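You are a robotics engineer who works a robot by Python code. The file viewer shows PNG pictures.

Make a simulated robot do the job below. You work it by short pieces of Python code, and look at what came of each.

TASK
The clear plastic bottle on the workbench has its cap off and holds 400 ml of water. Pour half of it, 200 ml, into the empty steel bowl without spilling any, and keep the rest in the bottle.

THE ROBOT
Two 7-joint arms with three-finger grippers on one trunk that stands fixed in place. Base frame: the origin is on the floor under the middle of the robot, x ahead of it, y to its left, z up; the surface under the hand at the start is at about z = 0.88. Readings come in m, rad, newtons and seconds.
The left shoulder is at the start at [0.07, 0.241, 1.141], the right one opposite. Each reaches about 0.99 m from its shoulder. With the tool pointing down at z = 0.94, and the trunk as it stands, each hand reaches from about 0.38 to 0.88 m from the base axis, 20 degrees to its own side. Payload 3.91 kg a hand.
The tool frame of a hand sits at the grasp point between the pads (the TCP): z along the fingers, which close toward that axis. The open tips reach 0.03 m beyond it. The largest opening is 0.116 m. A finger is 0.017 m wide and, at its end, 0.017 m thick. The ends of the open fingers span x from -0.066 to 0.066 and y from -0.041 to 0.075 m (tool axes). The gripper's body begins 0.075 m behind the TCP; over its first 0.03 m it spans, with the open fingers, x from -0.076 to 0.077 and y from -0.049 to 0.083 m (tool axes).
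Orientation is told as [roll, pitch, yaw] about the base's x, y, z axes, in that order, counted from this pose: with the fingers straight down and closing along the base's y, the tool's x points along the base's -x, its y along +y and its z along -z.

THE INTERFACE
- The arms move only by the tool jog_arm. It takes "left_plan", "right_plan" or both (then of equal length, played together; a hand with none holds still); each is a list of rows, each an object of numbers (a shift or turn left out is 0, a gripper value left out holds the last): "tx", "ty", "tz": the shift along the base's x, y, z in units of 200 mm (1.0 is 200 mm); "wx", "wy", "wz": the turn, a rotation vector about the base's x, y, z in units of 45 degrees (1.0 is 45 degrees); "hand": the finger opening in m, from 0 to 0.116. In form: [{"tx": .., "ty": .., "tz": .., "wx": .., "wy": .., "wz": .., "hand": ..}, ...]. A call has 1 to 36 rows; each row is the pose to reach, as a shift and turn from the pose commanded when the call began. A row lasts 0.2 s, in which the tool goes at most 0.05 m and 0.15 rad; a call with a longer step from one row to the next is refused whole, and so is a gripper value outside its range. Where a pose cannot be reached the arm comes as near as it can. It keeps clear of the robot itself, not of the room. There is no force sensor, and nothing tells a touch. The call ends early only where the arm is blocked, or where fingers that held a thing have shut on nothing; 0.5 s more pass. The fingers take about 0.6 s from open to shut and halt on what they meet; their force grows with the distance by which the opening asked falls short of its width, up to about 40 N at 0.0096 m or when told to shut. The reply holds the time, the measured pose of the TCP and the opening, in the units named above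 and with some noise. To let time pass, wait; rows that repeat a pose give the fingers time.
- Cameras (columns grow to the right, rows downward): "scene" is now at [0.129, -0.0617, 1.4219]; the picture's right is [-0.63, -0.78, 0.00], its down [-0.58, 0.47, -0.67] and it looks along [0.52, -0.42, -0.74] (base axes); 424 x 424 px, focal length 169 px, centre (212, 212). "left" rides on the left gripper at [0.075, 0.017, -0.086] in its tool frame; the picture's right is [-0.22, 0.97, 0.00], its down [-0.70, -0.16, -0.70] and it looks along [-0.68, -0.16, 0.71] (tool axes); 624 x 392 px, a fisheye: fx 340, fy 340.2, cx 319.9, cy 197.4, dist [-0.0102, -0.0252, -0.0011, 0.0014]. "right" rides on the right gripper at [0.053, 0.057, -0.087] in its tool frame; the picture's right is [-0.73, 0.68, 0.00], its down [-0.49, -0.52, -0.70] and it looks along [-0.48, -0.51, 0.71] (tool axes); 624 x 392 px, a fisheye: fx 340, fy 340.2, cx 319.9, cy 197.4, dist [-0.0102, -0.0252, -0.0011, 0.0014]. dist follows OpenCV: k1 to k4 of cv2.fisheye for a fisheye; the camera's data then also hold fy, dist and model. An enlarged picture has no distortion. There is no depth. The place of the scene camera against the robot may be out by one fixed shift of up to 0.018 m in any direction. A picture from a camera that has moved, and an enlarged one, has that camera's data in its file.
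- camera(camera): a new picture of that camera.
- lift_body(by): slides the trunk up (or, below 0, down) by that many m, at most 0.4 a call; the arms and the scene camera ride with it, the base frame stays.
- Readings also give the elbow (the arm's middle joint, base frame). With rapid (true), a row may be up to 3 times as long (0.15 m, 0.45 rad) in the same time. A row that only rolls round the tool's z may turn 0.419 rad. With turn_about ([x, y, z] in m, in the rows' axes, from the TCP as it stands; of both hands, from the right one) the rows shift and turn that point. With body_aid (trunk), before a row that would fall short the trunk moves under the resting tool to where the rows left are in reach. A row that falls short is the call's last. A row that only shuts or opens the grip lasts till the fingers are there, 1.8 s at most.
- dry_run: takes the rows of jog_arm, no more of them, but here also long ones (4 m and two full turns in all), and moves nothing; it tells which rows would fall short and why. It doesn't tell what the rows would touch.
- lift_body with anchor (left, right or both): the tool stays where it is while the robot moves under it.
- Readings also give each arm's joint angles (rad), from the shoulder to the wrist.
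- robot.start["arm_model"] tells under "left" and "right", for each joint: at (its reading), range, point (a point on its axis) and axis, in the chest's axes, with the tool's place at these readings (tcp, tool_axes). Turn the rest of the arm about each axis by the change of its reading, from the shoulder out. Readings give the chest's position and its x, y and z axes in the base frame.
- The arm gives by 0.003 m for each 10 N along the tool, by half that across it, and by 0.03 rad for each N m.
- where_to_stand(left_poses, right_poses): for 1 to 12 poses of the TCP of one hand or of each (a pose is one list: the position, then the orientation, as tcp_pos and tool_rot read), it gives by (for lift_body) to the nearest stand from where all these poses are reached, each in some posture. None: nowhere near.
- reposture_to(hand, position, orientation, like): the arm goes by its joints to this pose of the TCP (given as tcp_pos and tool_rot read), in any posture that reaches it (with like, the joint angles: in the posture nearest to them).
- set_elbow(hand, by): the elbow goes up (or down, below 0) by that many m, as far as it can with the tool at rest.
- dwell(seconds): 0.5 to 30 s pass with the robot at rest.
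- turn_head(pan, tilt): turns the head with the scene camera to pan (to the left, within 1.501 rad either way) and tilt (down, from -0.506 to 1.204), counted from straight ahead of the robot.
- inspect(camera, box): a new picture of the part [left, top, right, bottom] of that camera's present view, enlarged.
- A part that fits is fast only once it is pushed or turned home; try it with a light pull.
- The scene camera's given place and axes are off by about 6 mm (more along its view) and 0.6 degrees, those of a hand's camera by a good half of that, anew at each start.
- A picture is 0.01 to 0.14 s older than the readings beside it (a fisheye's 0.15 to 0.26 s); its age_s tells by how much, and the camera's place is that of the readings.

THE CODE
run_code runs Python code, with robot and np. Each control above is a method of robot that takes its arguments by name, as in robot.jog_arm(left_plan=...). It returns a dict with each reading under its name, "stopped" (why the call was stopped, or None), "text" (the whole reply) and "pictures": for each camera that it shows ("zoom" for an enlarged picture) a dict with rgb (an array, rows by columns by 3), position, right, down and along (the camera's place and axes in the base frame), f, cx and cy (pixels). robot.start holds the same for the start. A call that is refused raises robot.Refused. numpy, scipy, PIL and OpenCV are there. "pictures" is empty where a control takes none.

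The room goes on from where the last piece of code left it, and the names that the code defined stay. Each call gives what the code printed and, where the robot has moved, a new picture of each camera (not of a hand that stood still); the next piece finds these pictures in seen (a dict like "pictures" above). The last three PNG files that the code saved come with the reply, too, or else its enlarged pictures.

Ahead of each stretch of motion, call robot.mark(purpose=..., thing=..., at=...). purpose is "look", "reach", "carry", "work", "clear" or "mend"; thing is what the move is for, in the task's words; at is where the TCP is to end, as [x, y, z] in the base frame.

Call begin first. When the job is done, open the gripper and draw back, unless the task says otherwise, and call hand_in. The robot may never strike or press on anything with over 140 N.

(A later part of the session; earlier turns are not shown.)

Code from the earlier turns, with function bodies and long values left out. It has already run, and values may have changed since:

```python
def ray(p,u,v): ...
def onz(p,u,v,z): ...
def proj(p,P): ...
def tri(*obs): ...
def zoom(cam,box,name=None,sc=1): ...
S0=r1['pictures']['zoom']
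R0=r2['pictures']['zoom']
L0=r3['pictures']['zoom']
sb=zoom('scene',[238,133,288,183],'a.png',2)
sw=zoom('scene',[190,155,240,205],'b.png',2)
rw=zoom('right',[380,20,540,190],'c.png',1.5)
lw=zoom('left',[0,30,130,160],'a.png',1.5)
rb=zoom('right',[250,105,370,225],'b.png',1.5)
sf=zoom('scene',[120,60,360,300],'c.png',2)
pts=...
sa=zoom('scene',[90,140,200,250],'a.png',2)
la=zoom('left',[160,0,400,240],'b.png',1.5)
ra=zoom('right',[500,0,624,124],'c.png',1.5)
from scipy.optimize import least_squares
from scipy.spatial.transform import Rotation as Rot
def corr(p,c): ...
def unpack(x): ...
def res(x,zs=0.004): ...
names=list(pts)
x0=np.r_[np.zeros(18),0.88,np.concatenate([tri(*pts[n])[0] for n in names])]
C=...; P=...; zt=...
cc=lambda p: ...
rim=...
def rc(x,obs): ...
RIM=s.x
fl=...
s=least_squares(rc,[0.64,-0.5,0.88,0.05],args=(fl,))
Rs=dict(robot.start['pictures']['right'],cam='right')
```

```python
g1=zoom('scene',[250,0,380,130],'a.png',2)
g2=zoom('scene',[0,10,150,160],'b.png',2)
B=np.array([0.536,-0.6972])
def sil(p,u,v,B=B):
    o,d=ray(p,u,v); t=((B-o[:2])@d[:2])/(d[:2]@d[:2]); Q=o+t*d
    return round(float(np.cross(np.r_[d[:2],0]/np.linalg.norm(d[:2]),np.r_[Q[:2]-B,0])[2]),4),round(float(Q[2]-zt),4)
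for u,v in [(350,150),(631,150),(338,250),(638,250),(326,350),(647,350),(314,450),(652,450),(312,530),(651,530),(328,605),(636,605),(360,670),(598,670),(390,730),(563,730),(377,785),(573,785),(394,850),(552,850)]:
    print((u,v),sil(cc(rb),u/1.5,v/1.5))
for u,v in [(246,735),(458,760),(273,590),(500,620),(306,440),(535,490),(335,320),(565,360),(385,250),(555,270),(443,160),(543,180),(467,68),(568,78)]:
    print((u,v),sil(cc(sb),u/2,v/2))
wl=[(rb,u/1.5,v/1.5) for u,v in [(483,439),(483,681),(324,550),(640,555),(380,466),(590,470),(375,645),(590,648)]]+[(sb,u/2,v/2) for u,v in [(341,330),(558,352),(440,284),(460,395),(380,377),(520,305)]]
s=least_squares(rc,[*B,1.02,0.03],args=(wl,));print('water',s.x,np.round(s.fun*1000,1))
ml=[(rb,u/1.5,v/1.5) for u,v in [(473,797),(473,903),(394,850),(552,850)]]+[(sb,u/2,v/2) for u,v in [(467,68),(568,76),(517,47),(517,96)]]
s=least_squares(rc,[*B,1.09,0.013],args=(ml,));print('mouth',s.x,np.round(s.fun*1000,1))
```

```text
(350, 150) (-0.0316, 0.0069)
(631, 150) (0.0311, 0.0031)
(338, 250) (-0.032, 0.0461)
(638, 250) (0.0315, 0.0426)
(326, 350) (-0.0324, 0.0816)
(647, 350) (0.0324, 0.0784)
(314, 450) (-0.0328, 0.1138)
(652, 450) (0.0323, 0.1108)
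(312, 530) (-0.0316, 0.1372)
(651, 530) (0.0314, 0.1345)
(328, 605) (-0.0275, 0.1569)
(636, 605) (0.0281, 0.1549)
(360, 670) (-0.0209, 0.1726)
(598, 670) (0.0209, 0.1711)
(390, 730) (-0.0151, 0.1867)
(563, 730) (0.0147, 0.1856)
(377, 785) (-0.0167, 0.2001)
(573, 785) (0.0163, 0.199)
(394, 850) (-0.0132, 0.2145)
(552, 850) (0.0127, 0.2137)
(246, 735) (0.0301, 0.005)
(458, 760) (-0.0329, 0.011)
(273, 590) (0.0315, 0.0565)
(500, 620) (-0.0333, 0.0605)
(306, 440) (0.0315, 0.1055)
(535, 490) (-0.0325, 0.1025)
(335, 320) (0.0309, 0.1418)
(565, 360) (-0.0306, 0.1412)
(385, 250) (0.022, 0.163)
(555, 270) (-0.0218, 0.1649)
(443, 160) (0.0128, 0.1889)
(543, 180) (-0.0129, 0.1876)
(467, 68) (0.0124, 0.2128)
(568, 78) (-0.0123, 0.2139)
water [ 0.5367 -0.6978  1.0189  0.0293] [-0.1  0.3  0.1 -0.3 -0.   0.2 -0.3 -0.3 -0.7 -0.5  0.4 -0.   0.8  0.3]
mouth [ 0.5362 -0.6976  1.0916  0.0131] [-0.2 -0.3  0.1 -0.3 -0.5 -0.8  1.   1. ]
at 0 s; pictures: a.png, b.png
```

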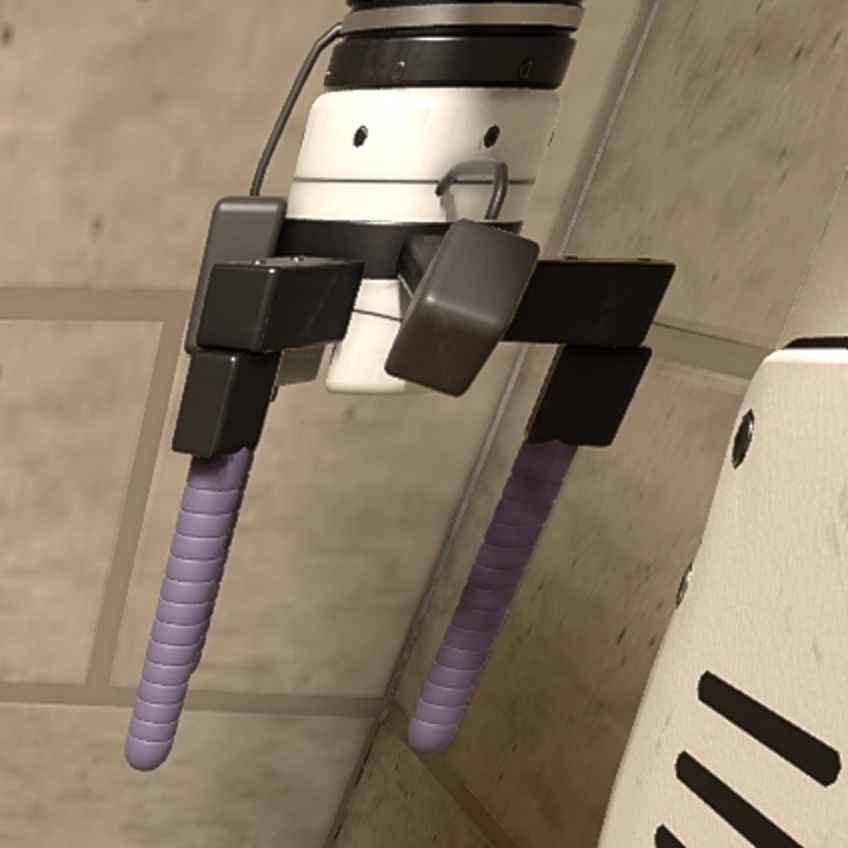

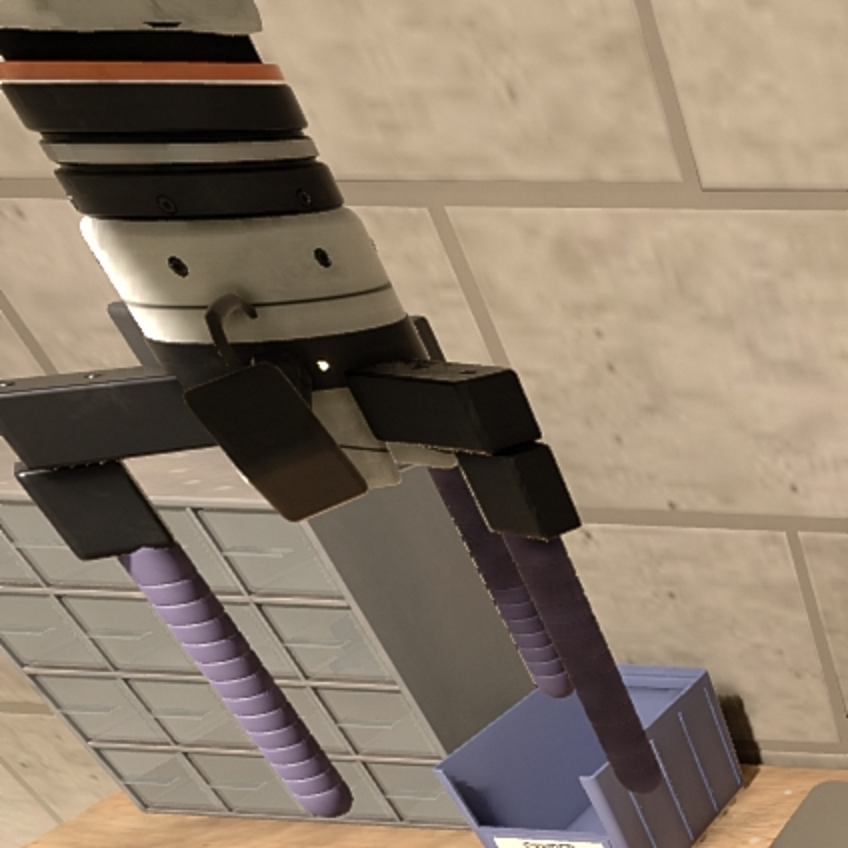

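```python
A_=np.array([.7071,-.7071,0]);B_=np.array([.7071,.7071,0]);Z_=np.array([0,0,1.])
R00=np.diag([-1.,1,-1])
def Rof(rpy): return Rot.from_euler('xyz',rpy).as_matrix()@R00
def rpyof(R): return Rot.from_matrix(R@R00.T).as_euler('xyz')
def ab(P): P=np.asarray(P); return np.array([P@A_,P@B_,P@Z_]).T
def Rgrasp(head,phi):
    h=np.array([np.cos(head),np.sin(head),0]); z=h*np.cos(phi)-Z_*np.sin(phi); x=h*np.sin(phi)+Z_*np.cos(phi)
    return np.stack([x,np.cross(z,x),z],1)
def rows(poses,p0,R0_):
    out=[]
    for ps in poses:
        t=(ps[0]-p0)/0.2; w=Rot.from_matrix(ps[1]@R0_.T).as_rotvec()/(np.pi/4)
        r=dict(tx=t[0],ty=t[1],tz=t[2],wx=w[0],wy=w[1],wz=w[2])
        if len(ps)>2 and ps[2] is not None: r['hand']=ps[2]
        out.append({k:float(v) for k,v in r.items()})
    return out
M=robot.start['arm_model']['right']
def fk(q,st=robot.start):
    R=np.eye(3);t=np.zeros(3);J=[]
    for i in range(7):
        p=np.array(M['point'][i]);a=np.array(M['axis'][i]);a/=np.linalg.norm(a)
        J.append(R@p+t); Ri=Rot.from_rotvec(a*(q[i]-M['at'][i])).as_matrix()
        t=t+R@(p-Ri@p);R=R@Ri
    Cx=np.array(st['chest axes']).T;c=np.array(st['chest position'])
    return Cx@(R@np.array(M['tcp'])+t)+c,Cx@R@np.array(M['tool_axes']).T,np.array(J)@Cx.T+c
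print(fk(robot.start['right_joint angles']))
# volume model
def prof(t=0.001,hb=0.003):
    H=np.array([0,0.004,0.012,0.05,0.06,0.11,0.128,0.136,0.141,0.15,0.16,0.172,0.186,0.19,0.2134])
    Ro=np.array([0.025,0.029,0.0316,0.0318,0.032,0.032,0.0319,0.0313,0.0304,0.028,0.0245,0.020,0.014,0.0128,0.0126])
    h=np.linspace(hb,H[-1],800); return h,np.interp(h,H,Ro)-t
def vol(th,level,pr):
    h,r=pr; d=np.clip((level-h*np.cos(th))/max(np.sin(th),1e-6)/r,-1,1)
    return np.trapezoid(r*r*(np.pi/2+np.arcsin(d)+d*np.sqrt(1-d*d)),h)*1e6
def keep(th,pr,head=0): return vol(th,pr[0][-1]*np.cos(th)-pr[1][-1]*np.sin(th)+head,pr)
pr=prof(); print(vol(0,0.1408,pr),vol(0,0.3,pr))
print([(d,round(keep(np.radians(d),pr))) for d in (50,55,60,65,70,75,78,80,82,83,84,85,86,87,88,90)])
p0=np.array(robot.start['right_tcp_pos']);Rr0=Rof(robot.start['right_tool_rot'])
Rg=Rgrasp(np.radians(-45),np.radians(14))
pg=np.r_[B,zt+0.08]+Rg@np.array([0,-0.0135,0.006])
ppre=pg-0.10*A_+0.04*Z_
print(pg,ppre)
d=robot.dry_run(right_plan=rows([(ppre,Rg),(pg,Rg)],p0,Rr0));print(d)
```

```text
(array([ 0.3827, -0.5203,  1.2916]), array([[-1.    , -0.0006,  0.0027],
       [-0.0007,  1.    , -0.0017],
       [-0.0027, -0.0017, -1.    ]]), array([[ 0.0712, -0.165 ,  1.1399],
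       [ 0.0712, -0.2409,  1.14  ],
       [ 0.0902, -0.2215,  1.2477],
       [ 0.1535, -0.2028,  1.5003],
       [ 0.2314, -0.302 ,  1.5269],
       [ 0.382 , -0.5199,  1.5166],
       [ 0.3822, -0.52  ,  1.4616]]))
408.7302787906531 492.1660549536993
[(50, 486), (55, 484), (60, 480), (65, 470), (70, 450), (75, 415), (78, 378), (80, 342), (82, 300), (83, 278), (84, 256), (85, 233), (86, 211), (87, 188), (88, 166), (90, 123)]
[ 0.5497 -0.6918  0.9567] [ 0.479  -0.6211  0.9967]
{'stopped': None, 'text': "right hand would fall short: row 1 (row 1: the arm would meet the robot's body; short by 0.15 m and 1.187 rad; another posture of the arm reaches the last pose; with body_aid the robot looks for a place from which the rows are in reach)", 'right hand would fall short': "row 1 (row 1: the arm would meet the robot's body; short by 0.15 m and 1.187 rad; another posture of the arm reaches the last pose; with body_aid the robot looks for a place from which the rows are in reach)", 'pictures': {}}
at 0 s; pictures: scene
```

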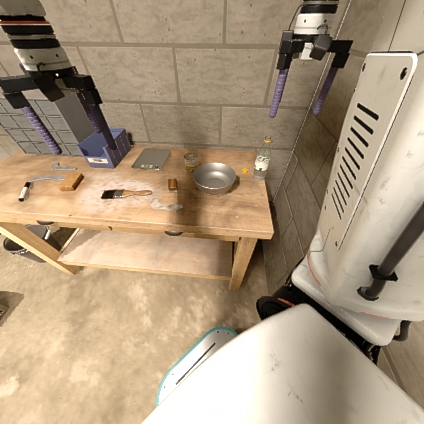

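```python
lo,hi=np.array(M['range']).T
q0=np.array(robot.start['right_joint angles'])
def ik(p,R,qi,st=robot.start,fix=None,w=1e-3):
    def f(q):
        P_,R_,J=fk(q,st); r=np.r_[P_-p,0.3*Rot.from_matrix(R_@R.T).as_rotvec(),w*(q-qi)]
        if fix is not None: r=np.r_[r,(q[fix[0]]-fix[1])*0.2]
        return r
    s=least_squares(f,np.clip(qi,lo+1e-3,hi-1e-3),bounds=(lo,hi),max_nfev=60); return s.x,np.linalg.norm(s.fun[:6])
rng=np.random.default_rng(0);sol=[]
for i in range(70):
    q,e=ik(ppre,Rg,rng.uniform(lo,hi))
    if e<1e-3: sol.append(q)
sol.sort(key=lambda q:q[0])
for q in sol: print(np.round(q,2),'elbow ab',np.round(ab(fk(q)[2][3]),2))
```

```text
[-1.15  1.12 -2.16  2.36 -2.76 -1.4  -1.26] elbow ab [ 0.38 -0.45  1.07]
[-1.15  1.12 -2.16  2.36 -0.42  1.4   1.09] elbow ab [ 0.38 -0.45  1.07]
[-1.    1.06 -2.27  2.36 -0.42  1.39  1.  ] elbow ab [ 0.37 -0.44  1.04]
[-0.94  1.04 -2.3   2.36 -0.42  1.39  0.96] elbow ab [ 0.37 -0.44  1.02]
[-0.91  1.02 -2.32  2.36 -0.42  1.39  0.94] elbow ab [ 0.37 -0.44  1.02]
[-0.44  0.66 -2.51  2.36 -2.8  -1.37 -1.91] elbow ab [ 0.32 -0.36  0.88]
[-0.31  2.57  2.52  2.36 -2.7  -1.36  0.12] elbow ab [ 0.46 -0.19  1.42]
[-0.12  2.37  2.49  2.36 -0.34  1.38  2.23] elbow ab [ 0.45 -0.27  1.39]
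[ 0.16  2.16  2.36  2.36 -2.71 -1.39 -0.41] elbow ab [ 0.44 -0.35  1.33]
[ 0.42  2.04  2.2   2.36 -0.37  1.39  1.76] elbow ab [ 0.43 -0.39  1.28]
[ 0.44 -0.28 -2.19  2.36 -2.83 -1.28  3.  ] elbow ab [0.29 0.06 0.82]
[ 0.44 -0.28 -2.19  2.36 -2.83 -1.28  3.  ] elbow ab [0.29 0.06 0.82]
[ 0.46  2.03  2.17  2.36 -0.37  1.4   1.74] elbow ab [ 0.43 -0.4   1.27]
[ 0.64 -0.4  -2.04  2.36 -0.39  1.27 -1.1 ] elbow ab [0.29 0.12 0.87]
[ 0.85  1.95  1.88  2.36 -0.39  1.4   1.55] elbow ab [ 0.42 -0.42  1.22]
[ 0.87  1.95  1.87  2.36 -0.39  1.4   1.55] elbow ab [ 0.42 -0.43  1.22]
[ 0.93  1.94  1.82  2.36 -0.39  1.4   1.52] elbow ab [ 0.42 -0.43  1.21]
[ 0.99  1.94  1.77  2.36 -0.39  1.4   1.5 ] elbow ab [ 0.41 -0.43  1.2 ]
[ 1.2   1.93  1.6   2.36 -0.4   1.4   1.42] elbow ab [ 0.41 -0.44  1.18]
[ 1.25  1.93  1.56  2.36 -0.4   1.4   1.4 ] elbow ab [ 0.41 -0.44  1.17]
[ 1.43  1.94  1.41  2.36 -2.75 -1.4  -1.01] elbow ab [ 0.4  -0.44  1.15]
[ 1.73  1.97  1.18  2.36 -2.75 -1.4  -1.13] elbow ab [ 0.39 -0.45  1.11]
[ 1.82 -0.4  -1.1   2.36 -0.32  1.27 -2.28] elbow ab [0.38 0.21 1.21]
[ 1.82 -0.4  -1.1   2.36 -0.32  1.27 -2.28] elbow ab [0.38 0.21 1.21]
[ 1.82 -0.4  -1.1   2.36 -2.75 -1.27  1.57] elbow ab [0.38 0.21 1.21]
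[ 1.86 -0.38 -1.07  2.36 -0.32  1.27 -2.32] elbow ab [0.38 0.2  1.23]
[ 1.88  2.    1.06  2.36 -0.41  1.4   1.15] elbow ab [ 0.38 -0.45  1.09]
[ 1.99  2.03  0.98  2.36 -0.42  1.4   1.09] elbow ab [ 0.38 -0.45  1.07]
[ 2.04 -0.28 -0.94  2.36 -0.31  1.28 -2.54] elbow ab [0.4  0.17 1.29]
[ 2.05  2.05  0.93  2.36 -0.42  1.4   1.05] elbow ab [ 0.38 -0.45  1.05]
[ 2.13  2.08  0.88  2.36 -0.42  1.39  1.01] elbow ab [ 0.37 -0.44  1.04]
[ 2.24 -0.11 -0.81  2.36 -2.72 -1.3   1.04] elbow ab [0.42 0.11 1.35]
[ 2.28  2.14  0.79  2.36 -0.42  1.39  0.9 ] elbow ab [ 0.36 -0.44  1.01]
[ 2.28 -0.08 -0.79  2.36 -2.72 -1.3   0.99] elbow ab [0.43 0.09 1.36]
[ 2.41  0.06 -0.72  2.36 -2.71 -1.31  0.79] elbow ab [0.44 0.03 1.4 ]
[ 2.47  2.27  0.7   2.36 -0.43  1.38  0.73] elbow ab [ 0.35 -0.41  0.95]
[ 2.52  2.31  0.68  2.36 -0.43  1.38  0.68] elbow ab [ 0.34 -0.4   0.93]
[ 2.53  0.2  -0.68  2.36 -0.31  1.33  3.  ] elbow ab [ 0.45 -0.02  1.42]
[ 2.58  0.27 -0.66  2.36 -0.31  1.33  2.91] elbow ab [ 0.45 -0.06  1.42]
[ 2.76  2.55  0.63  2.36 -0.44  1.36  0.37] elbow ab [ 0.32 -0.34  0.85]
[ 2.83  0.57 -0.62  2.36 -2.7  -1.36  0.13] elbow ab [ 0.46 -0.19  1.42]
[ 2.89  0.64 -0.63  2.36 -0.33  1.37  2.41] elbow ab [ 0.46 -0.22  1.41]
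[ 2.97  0.72 -0.64  2.36 -0.34  1.37  2.3 ] elbow ab [ 0.45 -0.25  1.4 ]
[ 2.97  0.72 -0.64  2.36 -2.7  -1.37 -0.06] elbow ab [ 0.45 -0.25  1.4 ]
[ 2.97  0.72 -0.64  2.36 -0.34  1.37  2.3 ] elbow ab [ 0.45 -0.25  1.4 ]
[ 2.97  0.72 -0.64  2.36 -2.7  -1.37 -0.06] elbow ab [ 0.45 -0.25  1.4 ]
[ 2.97  0.72 -0.64  2.36 -2.7  -1.37 -0.06] elbow ab [ 0.45 -0.25  1.4 ]
[ 2.97  0.72 -0.64  2.36 -0.34  1.37  2.3 ] elbow ab [ 0.45 -0.25  1.4 ]
at 0 s; pictures: none, as the robot has not moved
```

```python
qp,e=ik(ppre,Rg,np.array([2.6,0.3,-0.66,2.36,-2.7,-1.33,0.5]));print(qp,e)
qp2,e=ik(ppre,Rg,np.array([2.6,0.3,-0.66,2.36,-0.3,1.33,2.8]));print(qp2,e)
for qq in (qp,qp2):
    ps=[]
    for s_ in np.linspace(0,1,13):
        P_,R_,J=fk(q0+(qq-q0)*s_); ps.append((P_,R_))
        print(np.round(ab(P_),3),'z',np.round(ab(R_[:,2]),2),'x',np.round(ab(R_[:,0]),2),'wrist',np.round(ab(J[5]),2),'elbow',np.round(ab(J[3]),2))
    print(robot.dry_run(right_plan=rows(ps[1:],p0,Rr0))['text'])
```

```text
[ 2.5971  0.2872 -0.6531  2.3577 -2.7033 -1.3352  0.4898] 5.80432527049213e-08
[ 2.6245  0.3217 -0.6462  2.3577 -0.3143  1.3383  2.8335] 2.159202256953385e-07
[ 0.638 -0.097  1.292] z [ 0.  0. -1.] x [-0.71 -0.71 -0.  ] wrist [ 0.64 -0.1   1.52] elbow [ 0.25 -0.03  1.5 ]
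[ 0.629 -0.155  1.255] z [-0.12 -0.26 -0.96] x [-0.73 -0.63  0.26] wrist [ 0.66 -0.1   1.47] elbow [ 0.27 -0.04  1.5 ]
[ 0.622 -0.209  1.236] z [-0.21 -0.5  -0.84] x [-0.7  -0.52  0.48] wrist [ 0.67 -0.1   1.43] elbow [ 0.29 -0.04  1.5 ]
[ 0.622 -0.256  1.23 ] z [-0.24 -0.71 -0.66] x [-0.64 -0.4   0.66] wrist [ 0.68 -0.1   1.38] elbow [ 0.31 -0.04  1.49]
[ 0.633 -0.291  1.232] z [-0.21 -0.87 -0.45] x [-0.57 -0.27  0.78] wrist [ 0.68 -0.1   1.33] elbow [ 0.32 -0.04  1.49]
[ 0.655 -0.314  1.236] z [-0.1  -0.97 -0.24] x [-0.49 -0.16  0.85] wrist [ 0.68 -0.1   1.29] elbow [ 0.34 -0.04  1.48]
[ 0.686 -0.321  1.235] z [ 0.07 -1.   -0.06] x [-0.42 -0.08  0.9 ] wrist [ 0.67 -0.1   1.25] elbow [ 0.36 -0.04  1.48]
[ 0.723 -0.312  1.225] z [ 0.28 -0.96  0.08] x [-0.35 -0.03  0.94] wrist [ 0.66 -0.1   1.21] elbow [ 0.38 -0.05  1.47]
[ 0.76  -0.289  1.201] z [ 0.5  -0.85  0.14] x [-0.27 -0.    0.96] wrist [ 0.65 -0.1   1.17] elbow [ 0.39 -0.05  1.46]
[ 0.789 -0.253  1.164] z [ 0.71 -0.69  0.13] x [-0.18  0.    0.98] wrist [ 0.63 -0.1   1.13] elbow [ 0.41 -0.05  1.45]
[ 0.805 -0.207  1.115] z [ 0.87 -0.48  0.05] x [-0.06 -0.    1.  ] wrist [ 0.61 -0.1   1.1 ] elbow [ 0.42 -0.06  1.45]
[ 0.802 -0.155  1.057] z [ 0.97 -0.25 -0.08] x [ 0.08 -0.01  1.  ] wrist [ 0.58 -0.1   1.08] elbow [ 0.44 -0.06  1.44]
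[ 0.778 -0.1    0.997] z [ 0.97  0.   -0.24] x [0.24 0.   0.97] wrist [ 0.56 -0.1   1.05] elbow [ 0.45 -0.06  1.43]
every row is in reach
[ 0.638 -0.097  1.292] z [ 0.  0. -1.] x [-0.71 -0.71 -0.  ] wrist [ 0.64 -0.1   1.52] elbow [ 0.25 -0.03  1.5 ]
[ 0.676 -0.097  1.247] z [ 0.09  0.   -1.  ] x [-0.92 -0.39 -0.09] wrist [ 0.66 -0.1   1.47] elbow [ 0.27 -0.04  1.5 ]
[ 0.711 -0.102  1.204] z [ 0.19 -0.01 -0.98] x [-0.98 -0.03 -0.19] wrist [ 0.67 -0.1   1.42] elbow [ 0.29 -0.04  1.5 ]
[ 0.741 -0.109  1.163] z [ 0.29 -0.04 -0.96] x [-0.91  0.31 -0.28] wrist [ 0.68 -0.1   1.38] elbow [ 0.31 -0.04  1.49]
[ 0.766 -0.116  1.127] z [ 0.39 -0.07 -0.92] x [-0.72  0.59 -0.35] wrist [ 0.68 -0.1   1.33] elbow [ 0.32 -0.05  1.49]
[ 0.787 -0.123  1.094] z [ 0.49 -0.1  -0.87] x [-0.47  0.81 -0.36] wrist [ 0.68 -0.1   1.29] elbow [ 0.34 -0.05  1.48]
[ 0.803 -0.127  1.066] z [ 0.58 -0.12 -0.8 ] x [-0.2   0.94 -0.28] wrist [ 0.67 -0.1   1.25] elbow [ 0.36 -0.05  1.48]
[ 0.813 -0.129  1.043] z [ 0.67 -0.12 -0.73] x [ 0.05  0.99 -0.12] wrist [ 0.66 -0.1   1.21] elbow [ 0.38 -0.06  1.47]
[ 0.817 -0.126  1.025] z [ 0.76 -0.11 -0.64] x [0.24 0.96 0.11] wrist [ 0.65 -0.1   1.17] elbow [ 0.39 -0.06  1.46]
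[ 0.816 -0.121  1.011] z [ 0.83 -0.09 -0.55] x [0.35 0.85 0.39] wrist [ 0.63 -0.1   1.13] elbow [ 0.41 -0.06  1.46]
[ 0.809 -0.113  1.002] z [ 0.89 -0.06 -0.45] x [0.38 0.65 0.66] wrist [ 0.61 -0.1   1.1 ] elbow [ 0.42 -0.07  1.45]
[ 0.796 -0.106  0.997] z [ 0.94 -0.02 -0.35] x [0.33 0.36 0.87] wrist [ 0.58 -0.1   1.08] elbow [ 0.44 -0.07  1.44]
[ 0.778 -0.1    0.997] z [ 0.97  0.   -0.24] x [0.24 0.   0.97] wrist [ 0.56 -0.1   1.05] elbow [ 0.45 -0.08  1.43]
right hand would fall short: row 10, 11, 12 (row 10: joint 5, 7 at its end (1 is at the shoulder); short by 0.002 m and 0.646 rad; another posture of the arm reaches the last pose; with body_aid the robot looks for a place from which the rows are in reach)
at 0 s; pictures: scene
```

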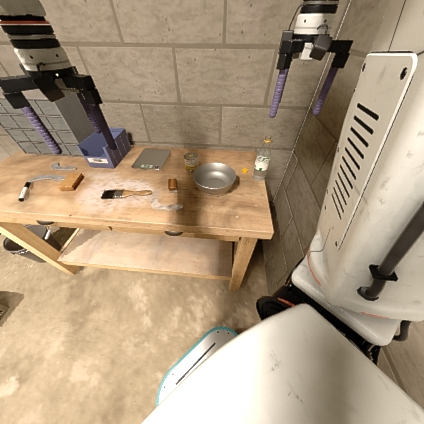

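```python
sm=lambda s:(lambda t:t*t*(3-2*t))(np.clip(s,0,1))
def hand_pts(op):
    rho=op/2+0.0085;P=[]
    for an in (90,210,330):
        e=np.array([np.cos(np.radians(an)),np.sin(np.radians(an)),0])
        P+=[np.r_[e*rho+Z_*z,0.0085] for z in np.linspace(-0.075,0.0215,12)]
        P+=[np.r_[e*(rho+0.005)+Z_*z,0.014] for z in (-0.083,-0.095)]
        P+=[np.r_[e*r+Z_*z,0.014] for r in (0.04,0.06,0.075) for z in(-0.108,-0.122)]
    P+=[[0.053,0.057,-0.1,0.028]]+[[0,0,z,0.045] for z in (-0.13,-0.16,-0.19)]+[[0,0,-0.225,0.055]]
    return np.array(P)
def clear(p,R,op,bottle=True):
    H=hand_pts(op);W=H[:,:3]@R.T+p;r=H[:,3]
    db=np.hypot(np.maximum(np.linalg.norm(W[:,:2]-B,axis=1)-0.032,0),np.maximum(W[:,2]-1.092,0))-r
    dw=np.hypot(np.maximum(np.linalg.norm(W[:,:2]-RIM[:2],axis=1)-RIM[3],0),np.maximum(W[:,2]-RIM[2],0))-r
    return dict(wall=round((W@B_+0.35-r).min(),3),table=round((W[:,2]-zt-r).min(),3),bottle=round(db.min(),3),bowl=round(dw.min(),3))
ppre=pg-0.085*A_+0.025*Z_
def reach_pose(s):
    pitch=np.radians(90+(14-90)*s); sw_=np.radians(24)*np.sin(np.pi*s)
    R=Rgrasp(np.radians(-45),pitch)
    R=R@Rot.from_rotvec([-sw_,0,0]).as_matrix()@Rot.from_rotvec([0,0,ROLL*(1-s)]).as_matrix()
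    p=p0+(ppre-p0)*s+np.sin(np.pi*s)*(-0.015*A_-0.03*B_-0.02*Z_)
    return p,R
ROLL=Rot.from_matrix(Rgrasp(np.radians(-45),np.pi/2).T@Rr0).as_rotvec()[2];print(ROLL)
N=22
def trap(n,a=0.15):
    t=np.linspace(0,1,n+1)[1:]; v=1/(1-a)
    return np.where(t<a,v*t*t/(2*a),np.where(t>1-a,1-v*(1-t)**2/(2*a),v*(t-a/2)))
path=[reach_pose(s) for s in trap(N)]
q=q0.copy();prev=(p0,Rr0)
for p,R in path:
    q,e=ik(p,R,q); qx,ex=ik(p,R,q,fix=(0,2.96))
    print(np.round(ab(p),3),np.round(ab(R[:,2]),2),np.round(q,2),round(e,4),np.round(ab(fk(qx)[2][3]),2),clear(p,R,0.116),round(Rot.from_matrix(R@prev[1].T).magnitude(),3));prev=(p,R)
Rp=Rot.from_rotvec(-A_*np.radians(88)).as_matrix()@Rg
pp=np.r_[RIM[:2],zt+0.115]-0.165*B_
print(robot.dry_run(right_plan=rows(path+[(pg,Rg),(pg+0.06*Z_,Rg),(pp,Rp),(pg+0.06*Z_,Rg),(pg,Rg)],p0,Rr0))['text'])
```

```text
2.3531935259772943
[ 0.643 -0.097  1.286] [ 0.01 -0.01 -1.  ] [ 2.96 -0.17 -0.96  1.66  0.81 -1.82 -0.41] 0.0 [ 0.25 -0.03  1.5 ] {'wall': np.float64(0.167), 'table': np.float64(0.377), 'bottle': np.float64(0.212), 'bowl': np.float64(0.323)} 0.024
[ 0.646 -0.099  1.277] [ 0.04 -0.04 -1.  ] [ 2.96 -0.19 -0.96  1.7   0.76 -1.74 -0.51] 0.0 [ 0.25 -0.03  1.5 ] {'wall': np.float64(0.168), 'table': np.float64(0.365), 'bottle': np.float64(0.205), 'bowl': np.float64(0.315)} 0.072
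[ 0.65  -0.103  1.262] [ 0.1  -0.09 -0.99] [ 2.96 -0.22 -0.95  1.76  0.68 -1.61 -0.64] 0.0 [ 0.24 -0.02  1.5 ] {'wall': np.float64(0.169), 'table': np.float64(0.345), 'bottle': np.float64(0.193), 'bowl': np.float64(0.302)} 0.118
[ 0.655 -0.108  1.243] [ 0.16 -0.16 -0.97] [ 2.96 -0.26 -0.93  1.83  0.58 -1.44 -0.81] 0.0 [ 0.23 -0.01  1.5 ] {'wall': np.float64(0.164), 'table': np.float64(0.321), 'bottle': np.float64(0.177), 'bowl': np.float64(0.284)} 0.15
[ 0.661 -0.113  1.223] [ 0.23 -0.22 -0.95] [ 2.95 -0.28 -0.91  1.91  0.49 -1.28 -0.95] 0.0 [ 0.23 -0.01  1.49] {'wall': np.float64(0.16), 'table': np.float64(0.297), 'bottle': np.float64(0.162), 'bowl': np.float64(0.265)} 0.146
[ 0.667 -0.117  1.204] [ 0.29 -0.28 -0.92] [ 2.94 -0.31 -0.89  1.98  0.4  -1.12 -1.07] 0.0 [ 0.22 -0.    1.49] {'wall': np.float64(0.157), 'table': np.float64(0.274), 'bottle': np.float64(0.146), 'bowl': np.float64(0.246)} 0.14
[ 0.674 -0.121  1.186] [ 0.35 -0.32 -0.88] [ 2.92 -0.33 -0.87  2.05  0.32 -0.96 -1.17] 0.0 [0.22 0.   1.49] {'wall': np.float64(0.156), 'table': np.float64(0.253), 'bottle': np.float64(0.132), 'bowl': np.float64(0.227)} 0.134
[ 0.68  -0.124  1.167] [ 0.41 -0.36 -0.84] [ 2.9  -0.34 -0.85  2.1   0.23 -0.81 -1.26] 0.0 [0.22 0.   1.49] {'wall': np.float64(0.157), 'table': np.float64(0.234), 'bottle': np.float64(0.12), 'bowl': np.float64(0.208)} 0.128
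[ 0.687 -0.126  1.149] [ 0.46 -0.39 -0.8 ] [ 2.87 -0.35 -0.84  2.16  0.16 -0.66 -1.34] 0.0 [ 0.23 -0.    1.49] {'wall': np.float64(0.159), 'table': np.float64(0.216), 'bottle': np.float64(0.11), 'bowl': np.float64(0.189)} 0.123
[ 0.695 -0.128  1.132] [ 0.51 -0.4  -0.76] [ 2.83 -0.35 -0.83  2.2   0.08 -0.52 -1.41] 0.0 [ 0.24 -0.01  1.49] {'wall': np.float64(0.162), 'table': np.float64(0.199), 'bottle': np.float64(0.103), 'bowl': np.float64(0.171)} 0.119
[ 0.703 -0.128  1.115] [ 0.56 -0.41 -0.72] [ 2.79 -0.36 -0.82  2.24  0.01 -0.38 -1.47] 0.0 [ 0.25 -0.02  1.5 ] {'wall': np.float64(0.168), 'table': np.float64(0.184), 'bottle': np.float64(0.099), 'bowl': np.float64(0.154)} 0.117
[ 0.711 -0.128  1.099] [ 0.61 -0.4  -0.68] [ 2.74 -0.36 -0.82  2.28 -0.07 -0.23 -1.54] 0.0 [ 0.27 -0.04  1.5 ] {'wall': np.float64(0.166), 'table': np.float64(0.169), 'bottle': np.float64(0.094), 'bowl': np.float64(0.137)} 0.117
[ 0.719 -0.127  1.084] [ 0.67 -0.39 -0.64] [ 2.68 -0.36 -0.83  2.3  -0.13 -0.07 -1.6 ] 0.0 [ 0.29 -0.06  1.5 ] {'wall': np.float64(0.163), 'table': np.float64(0.156), 'bottle': np.float64(0.077), 'bowl': np.float64(0.121)} 0.119
[ 0.729 -0.125  1.069] [ 0.72 -0.36 -0.6 ] [ 2.6  -0.37 -0.85  2.33 -0.2   0.09 -1.67] 0.0 [ 0.29 -0.02  1.49] {'wall': np.float64(0.16), 'table': np.float64(0.142), 'bottle': np.float64(0.06), 'bowl': np.float64(0.107)} 0.123
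[ 0.738 -0.123  1.054] [ 0.77 -0.32 -0.55] [ 2.51 -0.37 -0.87  2.35 -0.25  0.27 -1.75] 0.0 [ 0.31 -0.04  1.49] {'wall': np.float64(0.158), 'table': np.float64(0.124), 'bottle': np.float64(0.045), 'bowl': np.float64(0.093)} 0.128
[ 0.748 -0.12   1.04 ] [ 0.82 -0.28 -0.5 ] [ 2.41 -0.37 -0.9   2.36 -0.29  0.45 -1.84] 0.0 [ 0.34 -0.05  1.49] {'wall': np.float64(0.157), 'table': np.float64(0.107), 'bottle': np.float64(0.033), 'bowl': np.float64(0.082)} 0.134
[ 0.758 -0.116  1.026] [ 0.86 -0.22 -0.45] [ 2.29 -0.37 -0.93  2.37 -0.32  0.65 -1.95] 0.0 [ 0.36 -0.06  1.48] {'wall': np.float64(0.157), 'table': np.float64(0.09), 'bottle': np.float64(0.023), 'bowl': np.float64(0.073)} 0.14
[ 0.768 -0.111  1.013] [ 0.9  -0.16 -0.39] [ 2.17 -0.37 -0.97  2.36 -0.33  0.84 -2.06] 0.0 [ 0.38 -0.07  1.47] {'wall': np.float64(0.157), 'table': np.float64(0.073), 'bottle': np.float64(0.018), 'bowl': np.float64(0.067)} 0.146
[ 0.778 -0.107  1.   ] [ 0.94 -0.09 -0.33] [ 2.04 -0.36 -1.    2.35 -0.32  1.03 -2.18] 0.0 [ 0.39 -0.06  1.46] {'wall': np.float64(0.16), 'table': np.float64(0.056), 'bottle': np.float64(0.017), 'bowl': np.float64(0.065)} 0.15
[ 0.786 -0.103  0.99 ] [ 0.96 -0.04 -0.28] [ 1.93 -0.35 -1.03  2.33 -0.3   1.16 -2.27] 0.0 [ 0.41 -0.06  1.46] {'wall': np.float64(0.162), 'table': np.float64(0.044), 'bottle': np.float64(0.02), 'bowl': np.float64(0.066)} 0.118
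[ 0.791 -0.101  0.984] [ 0.97 -0.01 -0.25] [ 1.87 -0.34 -1.04  2.31 -0.29  1.24 -2.33] 0.0 [ 0.41 -0.05  1.45] {'wall': np.float64(0.161), 'table': np.float64(0.036), 'bottle': np.float64(0.023), 'bowl': np.float64(0.067)} 0.072
[ 0.793 -0.1    0.982] [ 0.97  0.   -0.24] [ 1.84 -0.34 -1.05  2.3  -0.28  1.26 -2.35] 0.0 [ 0.41 -0.05  1.45] {'wall': np.float64(0.161), 'table': np.float64(0.034), 'bottle': np.float64(0.024), 'bowl': np.float64(0.067)} 0.024
right hand would fall short: row 12, 13, 25, 26 (row 12: the arm would meet the robot's body; short by 0.018 m and 0.122 rad; another posture of the arm reaches the last pose; with body_aid the robot looks for a place from which the rows are in reach)
at 0 s; pictures: scene
```

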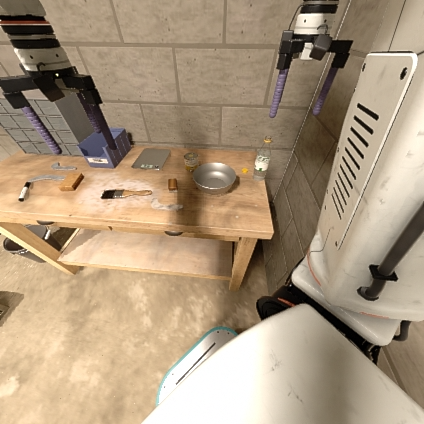

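```python
qp,e=ik(ppre,Rg,np.array([2.6,0.3,-0.66,2.36,-2.7,-1.33,0.5]))
off=p0-fk(q0)[0]
def jpath(s,bump):
    q=q0+(qp-q0)*s; q[5]+=bump*np.sin(np.pi*s); P_,R_,J=fk(q)
    return P_+off*(1-s)-0.045*A_*np.sin(np.pi*s**2),R_
for bump in (0.6,0.8,1.0):
    path=[jpath(s,bump) for s in trap(26,0.1)]
    cl=[clear(p,R,0.116) for p,R in path]
    st=max(Rot.from_matrix(path[i+1][1]@path[i][1].T).magnitude() for i in range(25))
    print(bump,{k:float(min(c[k] for c in cl)) for k in cl[0]},st)
    print(robot.dry_run(right_plan=rows(path+[(pg,Rg),(pg+0.06*Z_,Rg),(pp,Rp),(pg+0.06*Z_,Rg),(pg,Rg)],p0,Rr0))['text'])
for pose in [(ppre,Rg),(pg,Rg),(pg+0.06*Z_,Rg),(pp,Rp)]:
    qx,ex=ik(*pose,qp,fix=(0,2.96));print(np.round(qx,2),ab(fk(qx)[2][3]))
```

```text
0.6 {'wall': 0.01, 'table': 0.034, 'bottle': 0.003, 'bowl': 0.067} 0.1606787386557193
right hand would fall short: row 29, 30 (row 29: joint 1, 5 at its end (1 is at the shoulder); short by 0.05 m and 2.321 rad; another posture of the arm reaches the last pose; with body_aid the robot looks for a place from which the rows are in reach)
0.8 {'wall': 0.027, 'table': 0.034, 'bottle': 0.003, 'bowl': 0.067} 0.17227334227741717
every row is in reach
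1.0 {'wall': 0.051, 'table': 0.034, 'bottle': 0.002, 'bowl': 0.067} 0.1867419705022555
every row is in reach
[ 2.96  0.81 -0.63  2.3  -2.72 -1.38 -0.12] [ 0.4687 -0.2696  1.3727]
[ 2.96  1.07 -0.53  2.03 -2.8  -1.22 -0.4 ] [ 0.4964 -0.3151  1.2947]
[ 2.96  0.83 -0.56  2.07 -2.74 -1.11 -0.3 ] [ 0.4714 -0.2716  1.3685]
[ 2.96  1.5  -0.27  2.24 -2.56 -2.14 -1.97] [ 0.5062 -0.3575  1.1501]
at 0 s; pictures: scene
```

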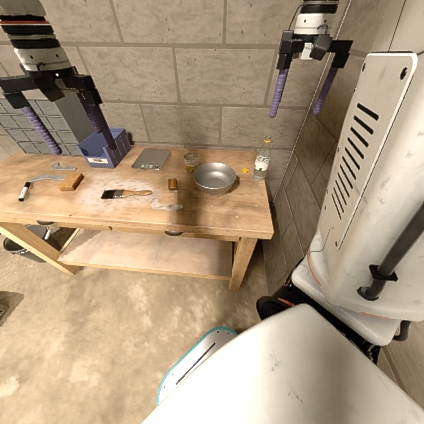

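```python
ppre=pg-0.095*A_+0.035*Z_
qp,e=ik(ppre,Rg,np.array([2.6,0.3,-0.66,2.36,-2.7,-1.33,0.5]))
def jpath(s,bump,back=0.06,left=0.02):
    q=q0+(qp-q0)*s; q[5]+=bump*np.sin(np.pi*s); P_,R_,J=fk(q)
    return P_+off*(1-s)-back*A_*np.sin(np.pi*s**2.5)+left*B_*np.sin(np.pi*s),R_
def retime(fn,n=None,vr=0.14,vp=0.04,a=0.12):
    ss=np.linspace(0,1,201);ps=[fn(s) for s in ss]
    ds=[np.sqrt((np.linalg.norm(ps[i+1][0]-ps[i][0])/vp)**4+(Rot.from_matrix(ps[i+1][1]@ps[i][1].T).magnitude()/vr)**4)**0.5 for i in range(200)]
    L=np.r_[0,np.cumsum(ds)]; n=n or int(np.ceil(L[-1]/(1-a)))
    return [fn(s) for s in np.interp(trap(n,a)*L[-1],L,ss)]
for bump in (0.9,1.1,1.0):
    path=retime(lambda s:jpath(s,bump))
    cl=[clear(p,R,0.116) for p,R in path]
    print(bump,len(path),{k:float(min(c[k] for c in cl)) for k in cl[0]})
    print(robot.dry_run(right_plan=rows(path+[(pg,Rg),(pg+0.06*Z_,Rg),(pp,Rp),(pg+0.06*Z_,Rg)],p0,Rr0))['text'])
q=q0.copy()
for (p,R),c in zip(path,cl):
    q,e=ik(p,R,q);print(np.round(ab(p),3),np.round(q,2),np.round(ab(fk(q)[2][3]),2),[float(v) for v in c.values()])
```

```text
0.9 27 {'wall': 0.056, 'table': 0.044, 'bottle': 0.018, 'bowl': 0.067}
right hand would fall short: row 13, 30, 31 (row 13: the arm would meet the robot's body; short by 0.016 m and 0.14 rad; another posture of the arm reaches the last pose; with body_aid the robot looks for a place from which the rows are in reach)
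1.1 28 {'wall': 0.078, 'table': 0.044, 'bottle': 0.018, 'bowl': 0.067}
right hand would fall short: row 16 (row 16: the arm would meet the robot's body; short by 0.006 m and 0.052 rad; another posture of the arm reaches the last pose; with body_aid the robot looks for a place from which the rows are in reach)
1.0 27 {'wall': 0.069, 'table': 0.044, 'bottle': 0.018, 'bowl': 0.067}
right hand would fall short: row 13, 30, 31 (row 13: the arm would meet the robot's body; short by 0.018 m and 0.122 rad; another posture of the arm reaches the last pose; with body_aid the robot looks for a place from which the rows are in reach)
[ 0.645 -0.098  1.286] [ 2.95 -0.17 -0.97  1.65  0.82 -1.83 -0.38] [ 0.26 -0.03  1.5 ] [0.167, 0.377, 0.21, 0.324]
[ 0.653 -0.105  1.277] [ 2.92 -0.18 -0.99  1.67  0.79 -1.77 -0.39] [ 0.26 -0.02  1.5 ] [0.164, 0.365, 0.197, 0.318]
[ 0.666 -0.118  1.262] [ 2.87 -0.19 -1.02  1.69  0.74 -1.67 -0.4 ] [ 0.27 -0.01  1.49] [0.159, 0.346, 0.177, 0.306]
[ 0.684 -0.136  1.244] [ 2.8  -0.21 -1.06  1.71  0.67 -1.54 -0.41] [0.28 0.01 1.48] [0.142, 0.321, 0.155, 0.284]
[ 0.702 -0.154  1.226] [ 2.74 -0.22 -1.09  1.75  0.61 -1.38 -0.44] [0.3  0.03 1.47] [0.124, 0.297, 0.137, 0.266]
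[ 0.72  -0.172  1.209] [ 2.67 -0.24 -1.12  1.78  0.54 -1.21 -0.48] [0.31 0.05 1.46] [0.106, 0.274, 0.124, 0.253]
[ 0.738 -0.188  1.192] [ 2.6  -0.25 -1.14  1.83  0.47 -1.02 -0.54] [0.32 0.07 1.45] [0.09, 0.251, 0.112, 0.244]
[ 0.753 -0.199  1.173] [ 2.54 -0.26 -1.14  1.89  0.4  -0.83 -0.62] [0.33 0.08 1.43] [0.077, 0.227, 0.097, 0.238]
[ 0.762 -0.204  1.152] [ 2.5  -0.27 -1.13  1.95  0.33 -0.64 -0.71] [0.33 0.09 1.42] [0.071, 0.203, 0.079, 0.232]
[ 0.763 -0.206  1.13 ] [ 2.48 -0.27 -1.1   2.01  0.26 -0.49 -0.81] [0.34 0.1  1.42] [0.069, 0.18, 0.059, 0.226]
[ 0.759 -0.207  1.108] [ 2.46 -0.28 -1.07  2.07  0.19 -0.37 -0.9 ] [0.34 0.1  1.41] [0.069, 0.159, 0.046, 0.22]
[ 0.751 -0.209  1.088] [ 2.43 -0.29 -1.05  2.12  0.12 -0.28 -0.98] [0.34 0.11 1.41] [0.069, 0.141, 0.047, 0.218]
[ 0.742 -0.211  1.071] [ 2.4  -0.3  -1.04  2.17  0.05 -0.19 -1.05] [0.34 0.12 1.4 ] [0.07, 0.127, 0.055, 0.196]
[ 0.734 -0.215  1.057] [ 2.36 -0.32 -1.04  2.22 -0.01 -0.11 -1.11] [0.35 0.13 1.38] [0.071, 0.116, 0.064, 0.178]
[ 0.726 -0.217  1.045] [ 2.31 -0.34 -1.04  2.26 -0.08 -0.02 -1.18] [0.35 0.14 1.37] [0.074, 0.109, 0.074, 0.165]
[ 0.722 -0.22   1.037] [ 2.24 -0.37 -1.06  2.3  -0.13  0.07 -1.24] [0.35 0.16 1.35] [0.079, 0.105, 0.082, 0.154]
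[ 0.72 -0.22  1.03] [ 2.17 -0.4  -1.08  2.33 -0.18  0.17 -1.3 ] [0.35 0.17 1.32] [0.079, 0.103, 0.087, 0.146]
[ 0.722 -0.217  1.025] [ 2.13 -0.4  -1.07  2.36 -0.04  0.28 -1.58] [0.35 0.18 1.31] [0.074, 0.094, 0.089, 0.14]
[ 0.727 -0.212  1.02 ] [ 2.1  -0.4  -1.06  2.37  0.02  0.4  -1.77] [0.36 0.18 1.3 ] [0.073, 0.086, 0.087, 0.136]
[ 0.734 -0.203  1.016] [ 2.06 -0.4  -1.05  2.39  0.    0.52 -1.9 ] [0.36 0.19 1.29] [0.077, 0.078, 0.081, 0.132]
[ 0.743 -0.19   1.013] [ 2.02 -0.4  -1.05  2.39 -0.04  0.66 -1.99] [0.37 0.19 1.28] [0.086, 0.072, 0.072, 0.127]
[ 0.754 -0.174  1.009] [ 1.97 -0.4  -1.06  2.39 -0.09  0.79 -2.07] [0.37 0.2  1.26] [0.099, 0.065, 0.049, 0.119]
[ 0.764 -0.155  1.004] [ 1.92 -0.4  -1.07  2.38 -0.15  0.93 -2.13] [0.37 0.2  1.25] [0.117, 0.059, 0.028, 0.109]
[ 0.773 -0.134  0.999] [ 1.87 -0.4  -1.09  2.36 -0.21  1.06 -2.18] [0.38 0.2  1.23] [0.139, 0.053, 0.018, 0.096]
[ 0.779 -0.116  0.995] [ 1.83 -0.4  -1.1   2.35 -0.27  1.17 -2.23] [0.38 0.21 1.21] [0.154, 0.048, 0.021, 0.081]
[ 0.782 -0.104  0.993] [ 1.8  -0.4  -1.11  2.34 -0.3   1.24 -2.25] [0.38 0.21 1.21] [0.159, 0.045, 0.028, 0.071]
[ 0.783 -0.1    0.992] [ 1.79 -0.4  -1.11  2.34 -0.31  1.26 -2.26] [0.38 0.21 1.2 ] [0.161, 0.044, 0.031, 0.067]
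at 0 s; pictures: scene
```

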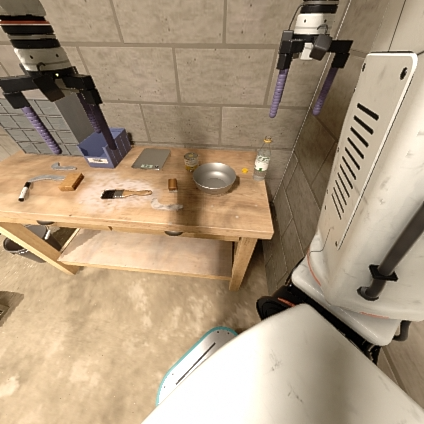

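```python
ppre=pg-0.10*A_+0.04*Z_
qp2,e=ik(ppre,Rg,np.array([2.75,0.47,-0.63,2.36,-0.32,1.35,2.62]),fix=(0,2.75));print(qp2,ab(fk(qp2)[2][3]))
def jpath2(s,swing,back=0.055):
    q=q0+(qp2-q0)*s; P_,R_,J=fk(q)
    Rs_=Rot.from_rotvec(np.cross(R_[:,2],B_)*np.radians(swing)*np.sin(np.pi*s)).as_matrix()
    return P_+off*(1-s)-back*A_*np.sin(np.pi*s**1.5),Rs_@R_
for swing in (0,8,14,20,26):
    path=retime(lambda s:jpath2(s,swing),vr=0.148,a=0.08)
    cl=[clear(p,R,0.116) for p,R in path]
    q=q0.copy();E=[]
    for p,R in path:
        q,e=ik(p,R,q);E.append(ab(fk(q)[2][3])[1])
    print(swing,len(path),{k:float(min(c[k] for c in cl)) for k in cl[0]},np.round(q,2),np.round(E[::3],2))
    print(robot.dry_run(right_plan=rows(path+[(pg,Rg),(pp,Rp),(pg,Rg)],p0,Rr0))['text'])
for bk,up in ((0.10,0.04),(0.12,0.05),(0.13,0.06)):
    qq,e=ik(pg-bk*A_+up*Z_,Rg,qp2,fix=(0,2.78))
    cl=[clear(*fk(q0+(qq-q0)*s)[:2],0.116) for s in np.linspace(0,1,40)]
    print(bk,up,np.round(qq,2),e,{k:float(min(c[k] for c in cl)) for k in cl[0]})
```

```text
[ 2.75    0.4786 -0.6262  2.3577 -0.3224  1.3524  2.6235] [ 0.4567 -0.1488  1.4255]
0 31 {'wall': 0.139, 'table': 0.039, 'bottle': 0.009, 'bowl': 0.066} [ 2.04 -0.4  -1.2   2.29  2.86 -0.99  1.7 ] [-0.03 -0.01  0.02  0.05  0.07  0.05  0.07  0.08  0.19  0.19  0.19]
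right hand would fall short: row 24, 25, 26, 27, 28, 29, 30, 31, 32, 33, 34 (row 24: joint 5 at its end (1 is at the shoulder); short by 0.005 m and 0.175 rad; another posture of the arm reaches the last pose; with body_aid the robot looks for a place from which the rows are in reach)
8 31 {'wall': 0.123, 'table': 0.039, 'bottle': 0.009, 'bowl': 0.067} [ 2.04 -0.4  -1.2   2.29  2.86 -0.99  1.7 ] [-0.03 -0.01  0.01  0.02  0.03  0.01  0.01  0.01  0.12  0.17  0.19]
right hand would fall short: row 24, 25, 26, 27, 28, 29, 30, 31, 32, 33, 34 (row 24: joint 5 at its end (1 is at the shoulder); short by 0.005 m and 0.157 rad; another posture of the arm reaches the last pose; with body_aid the robot looks for a place from which the rows are in reach)
14 30 {'wall': 0.111, 'table': 0.04, 'bottle': 0.009, 'bowl': 0.067} [ 2.04 -0.4  -1.2   2.29  2.86 -0.99  1.7 ] [-0.03 -0.02 -0.01 -0.   -0.01 -0.03 -0.04 -0.04  0.05  0.19]
right hand would fall short: row 23, 24, 25, 26, 27, 28, 29, 30, 31, 32, 33 (row 23: joint 5 at its end (1 is at the shoulder); short by 0.003 m and 0.087 rad; another posture of the arm reaches the last pose; with body_aid the robot looks for a place from which the rows are in reach)
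20 30 {'wall': 0.101, 'table': 0.04, 'bottle': 0.009, 'bowl': 0.067} [ 2.04 -0.4  -1.2   2.29  2.86 -0.99  1.7 ] [-0.03 -0.03 -0.02 -0.02 -0.04 -0.07 -0.08 -0.09 -0.01  0.16]
right hand would fall short: row 24, 25, 26, 27, 28, 29, 30, 31, 32, 33 (row 24: the arm would meet the robot's body; short by 0.001 m and 1.92 rad; another posture of the arm reaches the last pose; with body_aid the robot looks for a place from which the rows are in reach)
26 29 {'wall': 0.079, 'table': 0.04, 'bottle': 0.009, 'bowl': 0.067} [ 2.04 -0.4  -1.2   2.29  2.86 -0.99  1.7 ] [-0.03 -0.03 -0.04 -0.05 -0.07 -0.11 -0.13 -0.13 -0.06  0.19]
right hand would fall short: row 23, 24, 25, 26, 27, 28, 29, 30, 31, 32 (row 23: joint 5 at its end (1 is at the shoulder); short by 0.003 m and 0.087 rad; another posture of the arm reaches the last pose; with body_aid the robot looks for a place from which the rows are in reach)
0.1 0.04 [ 2.78  0.52 -0.62  2.36 -0.32  1.36  2.58] 7.009282830952104e-07 {'wall': 0.136, 'table': 0.039, 'bottle': -0.008, 'bowl': 0.067}
0.12 0.05 [ 2.78  0.43 -0.64  2.42 -0.32  1.37  2.64] 5.107445534139886e-07 {'wall': 0.137, 'table': 0.048, 'bottle': -0.008, 'bowl': 0.068}
0.13 0.06 [ 2.78  0.36 -0.65  2.46 -0.31  1.35  2.7 ] 1.6571481101737896e-06 {'wall': 0.139, 'table': 0.057, 'bottle': -0.008, 'bowl': 0.07}
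at 0 s; pictures: scene
```

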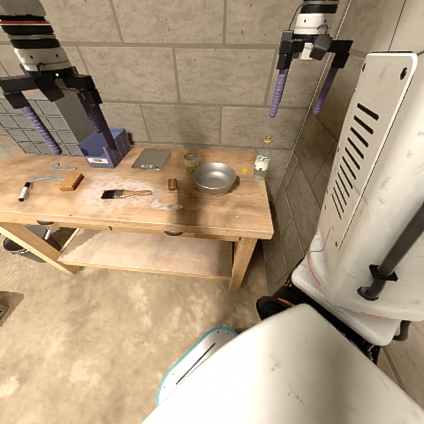

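```python
def lin(a,b,n):
    w=Rot.from_matrix(b[1]@a[1].T).as_rotvec()
    return [(a[0]+(b[0]-a[0])*s,Rot.from_rotvec(w*s).as_matrix()@a[1]) for s in np.linspace(0,1,n+1)[1:]]
def sim(q,path,st=robot.start,show=0):
    E=[]
    for i,ps in enumerate(path):
        q,e=ik(ps[0],ps[1],q,st);E.append(ab(fk(q,st)[2][3]))
        if show and (i%show==0 or i==len(path)-1): print('   ',np.round(q,2),np.round(E[-1],2),round(e,4))
    return q,np.array(E)
rest=lin((ppre,Rg),(pg,Rg),3)+lin((pg,Rg),(pg+0.06*Z_,Rg),2)+lin((pg+0.06*Z_,Rg),(pp,Rp),10)+lin((pp,Rp),(pg+0.05*Z_,Rg),10)+lin((pg+0.05*Z_,Rg),(pg,Rg),2)
qp,e=ik(ppre,Rg,qp)
print('branch1');sim(qp,rest,show=3)
print('branch2');sim(qp2,rest,show=3)
for bump,left in ((0,0.07),(0.3,0.06),(0.5,0.05),(0.7,0.03),(0.9,0.0),(1.1,-0.02)):
    path=retime(lambda s:jpath(s,bump,left=left))
    cl=[clear(p,R,0.116) for p,R in path];q,E=sim(q0,path)
    print(bump,left,len(path),{k:float(min(c[k] for c in cl)) for k in cl[0]},np.round(q,2),np.round(E[::3,1],2))
for bk,up,lf in ((0.12,0.10,0.0),(0.13,0.14,0.0),(0.13,0.10,0.04),(0.13,0.12,0.06)):
    qq,e=ik(pg-bk*A_+up*Z_+lf*B_,Rg,qp2,fix=(6,2.6))
    cl=[clear(*fk(q0+(qq-q0)*s)[:2],0.116) for s in np.linspace(0,1,40)]
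    print(bk,up,np.round(qq,2),ab(fk(qq)[2][3]),e,{k:float(min(c[k] for c in cl)) for k in cl[0]})
```

```text
branch1
    [ 2.53  0.33 -0.64  2.25 -2.72 -1.29  0.48] [ 0.47 -0.06  1.41] 0.0
    [ 2.47  0.35 -0.64  2.05 -2.79 -1.12  0.45] [ 0.49 -0.06  1.39] 0.0
    [ 2.41  0.12 -0.69  2.12 -2.67 -1.06  0.27] [0.45 0.02 1.39] 0.0
    [ 2.22 -0.14 -0.73  2.18 -2.45 -1.05 -0.01] [0.42 0.12 1.34] 0.0
    [ 2.03 -0.36 -0.78  2.22 -2.23 -1.02 -0.33] [0.37 0.19 1.28] 0.0
    [ 2.06 -0.34 -0.71  2.23 -2.12 -1.11 -0.54] [0.38 0.18 1.28] 0.0
    [ 2.23 -0.12 -0.67  2.19 -2.34 -1.11 -0.21] [0.42 0.12 1.35] 0.0
    [ 2.4   0.13 -0.64  2.14 -2.56 -1.11  0.07] [0.46 0.02 1.39] 0.0
    [ 2.57  0.4  -0.63  2.06 -2.8  -1.08  0.33] [ 0.48 -0.09  1.41] 0.0
    [ 2.46  0.48 -0.57  2.03 -2.76 -1.19  0.35] [ 0.51 -0.1   1.37] 0.0
branch2
    [ 2.69  0.53 -0.6   2.25 -0.31  1.31  2.63] [ 0.48 -0.15  1.41] 0.0
    [ 2.65  0.59 -0.56  2.05 -0.25  1.14  2.64] [ 0.49 -0.16  1.39] 0.0
    [ 2.59  0.37 -0.58  2.12 -0.1   1.13  2.47] [ 0.47 -0.08  1.41] 0.0
    [ 2.41  0.11 -0.58  2.18  0.1   1.19  2.2 ] [0.45 0.03 1.39] 0.0
    [ 2.23 -0.13 -0.6   2.22  0.3   1.23  1.91] [0.42 0.12 1.34] 0.0
    [ 2.17 -0.2  -0.6   2.23  0.36  1.25  1.81] [0.41 0.14 1.32] 0.0
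    [ 2.34  0.03 -0.58  2.19  0.17  1.22  2.1 ] [0.44 0.06 1.38] 0.0
    [ 2.51  0.29 -0.57  2.14 -0.04  1.17  2.38] [ 0.47 -0.05  1.41] 0.0
    [ 2.7   0.56 -0.58  2.06 -0.23  1.1   2.65] [ 0.48 -0.16  1.4 ] 0.0
    [ 2.57  0.63 -0.53  2.03 -0.29  1.2   2.64] [ 0.51 -0.15  1.37] 0.0
0 0.07 29 {'wall': 0.057, 'table': 0.049, 'bottle': 0.028, 'bowl': 0.067} [ 2.36  0.   -0.75  2.36 -2.72 -1.31  0.88] [-0.03  0.01  0.06  0.1   0.14  0.14  0.15  0.13  0.09  0.06]
0.3 0.06 27 {'wall': 0.052, 'table': 0.049, 'bottle': 0.025, 'bowl': 0.067} [ 2.34 -0.01 -0.76  2.36 -2.72 -1.31  0.89] [-0.03  0.01  0.07  0.12  0.15  0.15  0.14  0.11  0.07]
0.5 0.05 26 {'wall': 0.05, 'table': 0.049, 'bottle': 0.024, 'bowl': 0.067} [ 2.34 -0.01 -0.76  2.36 -2.72 -1.31  0.89] [-0.03  0.02  0.08  0.13  0.15  0.16  0.12  0.09  0.07]
0.7 0.03 26 {'wall': 0.045, 'table': 0.049, 'bottle': 0.023, 'bowl': 0.067} [ 2.36  0.01 -0.75  2.36 -2.71 -1.31  0.86] [-0.03  0.01  0.07  0.12  0.16  0.13  0.09  0.07  0.06]
0.9 0.0 27 {'wall': 0.036, 'table': 0.049, 'bottle': 0.023, 'bowl': 0.067} [ 1.82 -0.4  -1.1   2.36 -0.32  1.27 -2.28] [-0.03  0.01  0.06  0.09  0.12  0.17  0.19  0.2   0.21]
1.1 -0.02 28 {'wall': 0.041, 'table': 0.049, 'bottle': 0.022, 'bowl': 0.067} [ 1.82 -0.4  -1.1   2.36 -0.32  1.27 -2.28] [-0.03  0.    0.05  0.06  0.07  0.11  0.17  0.2   0.2   0.21]
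0.12 0.1 [ 2.96  0.38 -0.67  2.45 -0.23  1.2   2.6 ] [ 0.3911 -0.1698  1.4664] 3.3915072210320266e-06 {'wall': 0.133, 'table': 0.095, 'bottle': -0.001, 'bowl': 0.081}
0.13 0.14 [ 2.97  0.25 -0.65  2.47 -0.14  1.16  2.64] [ 0.36   -0.1363  1.4841] 0.01755469704224492 {'wall': 0.147, 'table': 0.124, 'bottle': 0.022, 'bowl': 0.097}
0.13 0.1 [ 2.89  0.31 -0.54  2.46 -0.11  1.24  2.6 ] [ 0.3911 -0.132   1.47  ] 3.065374493856646e-06 {'wall': 0.166, 'table': 0.094, 'bottle': -0.008, 'bowl': 0.052}
0.13 0.12 [ 2.92  0.25 -0.49  2.45  0.    1.17  2.6 ] [ 0.3707 -0.119   1.4799] 4.573692356864859e-06 {'wall': 0.166, 'table': 0.113, 'bottle': 0.01, 'bowl': 0.057}
at 0 s; pictures: none, as the robot has not moved
```

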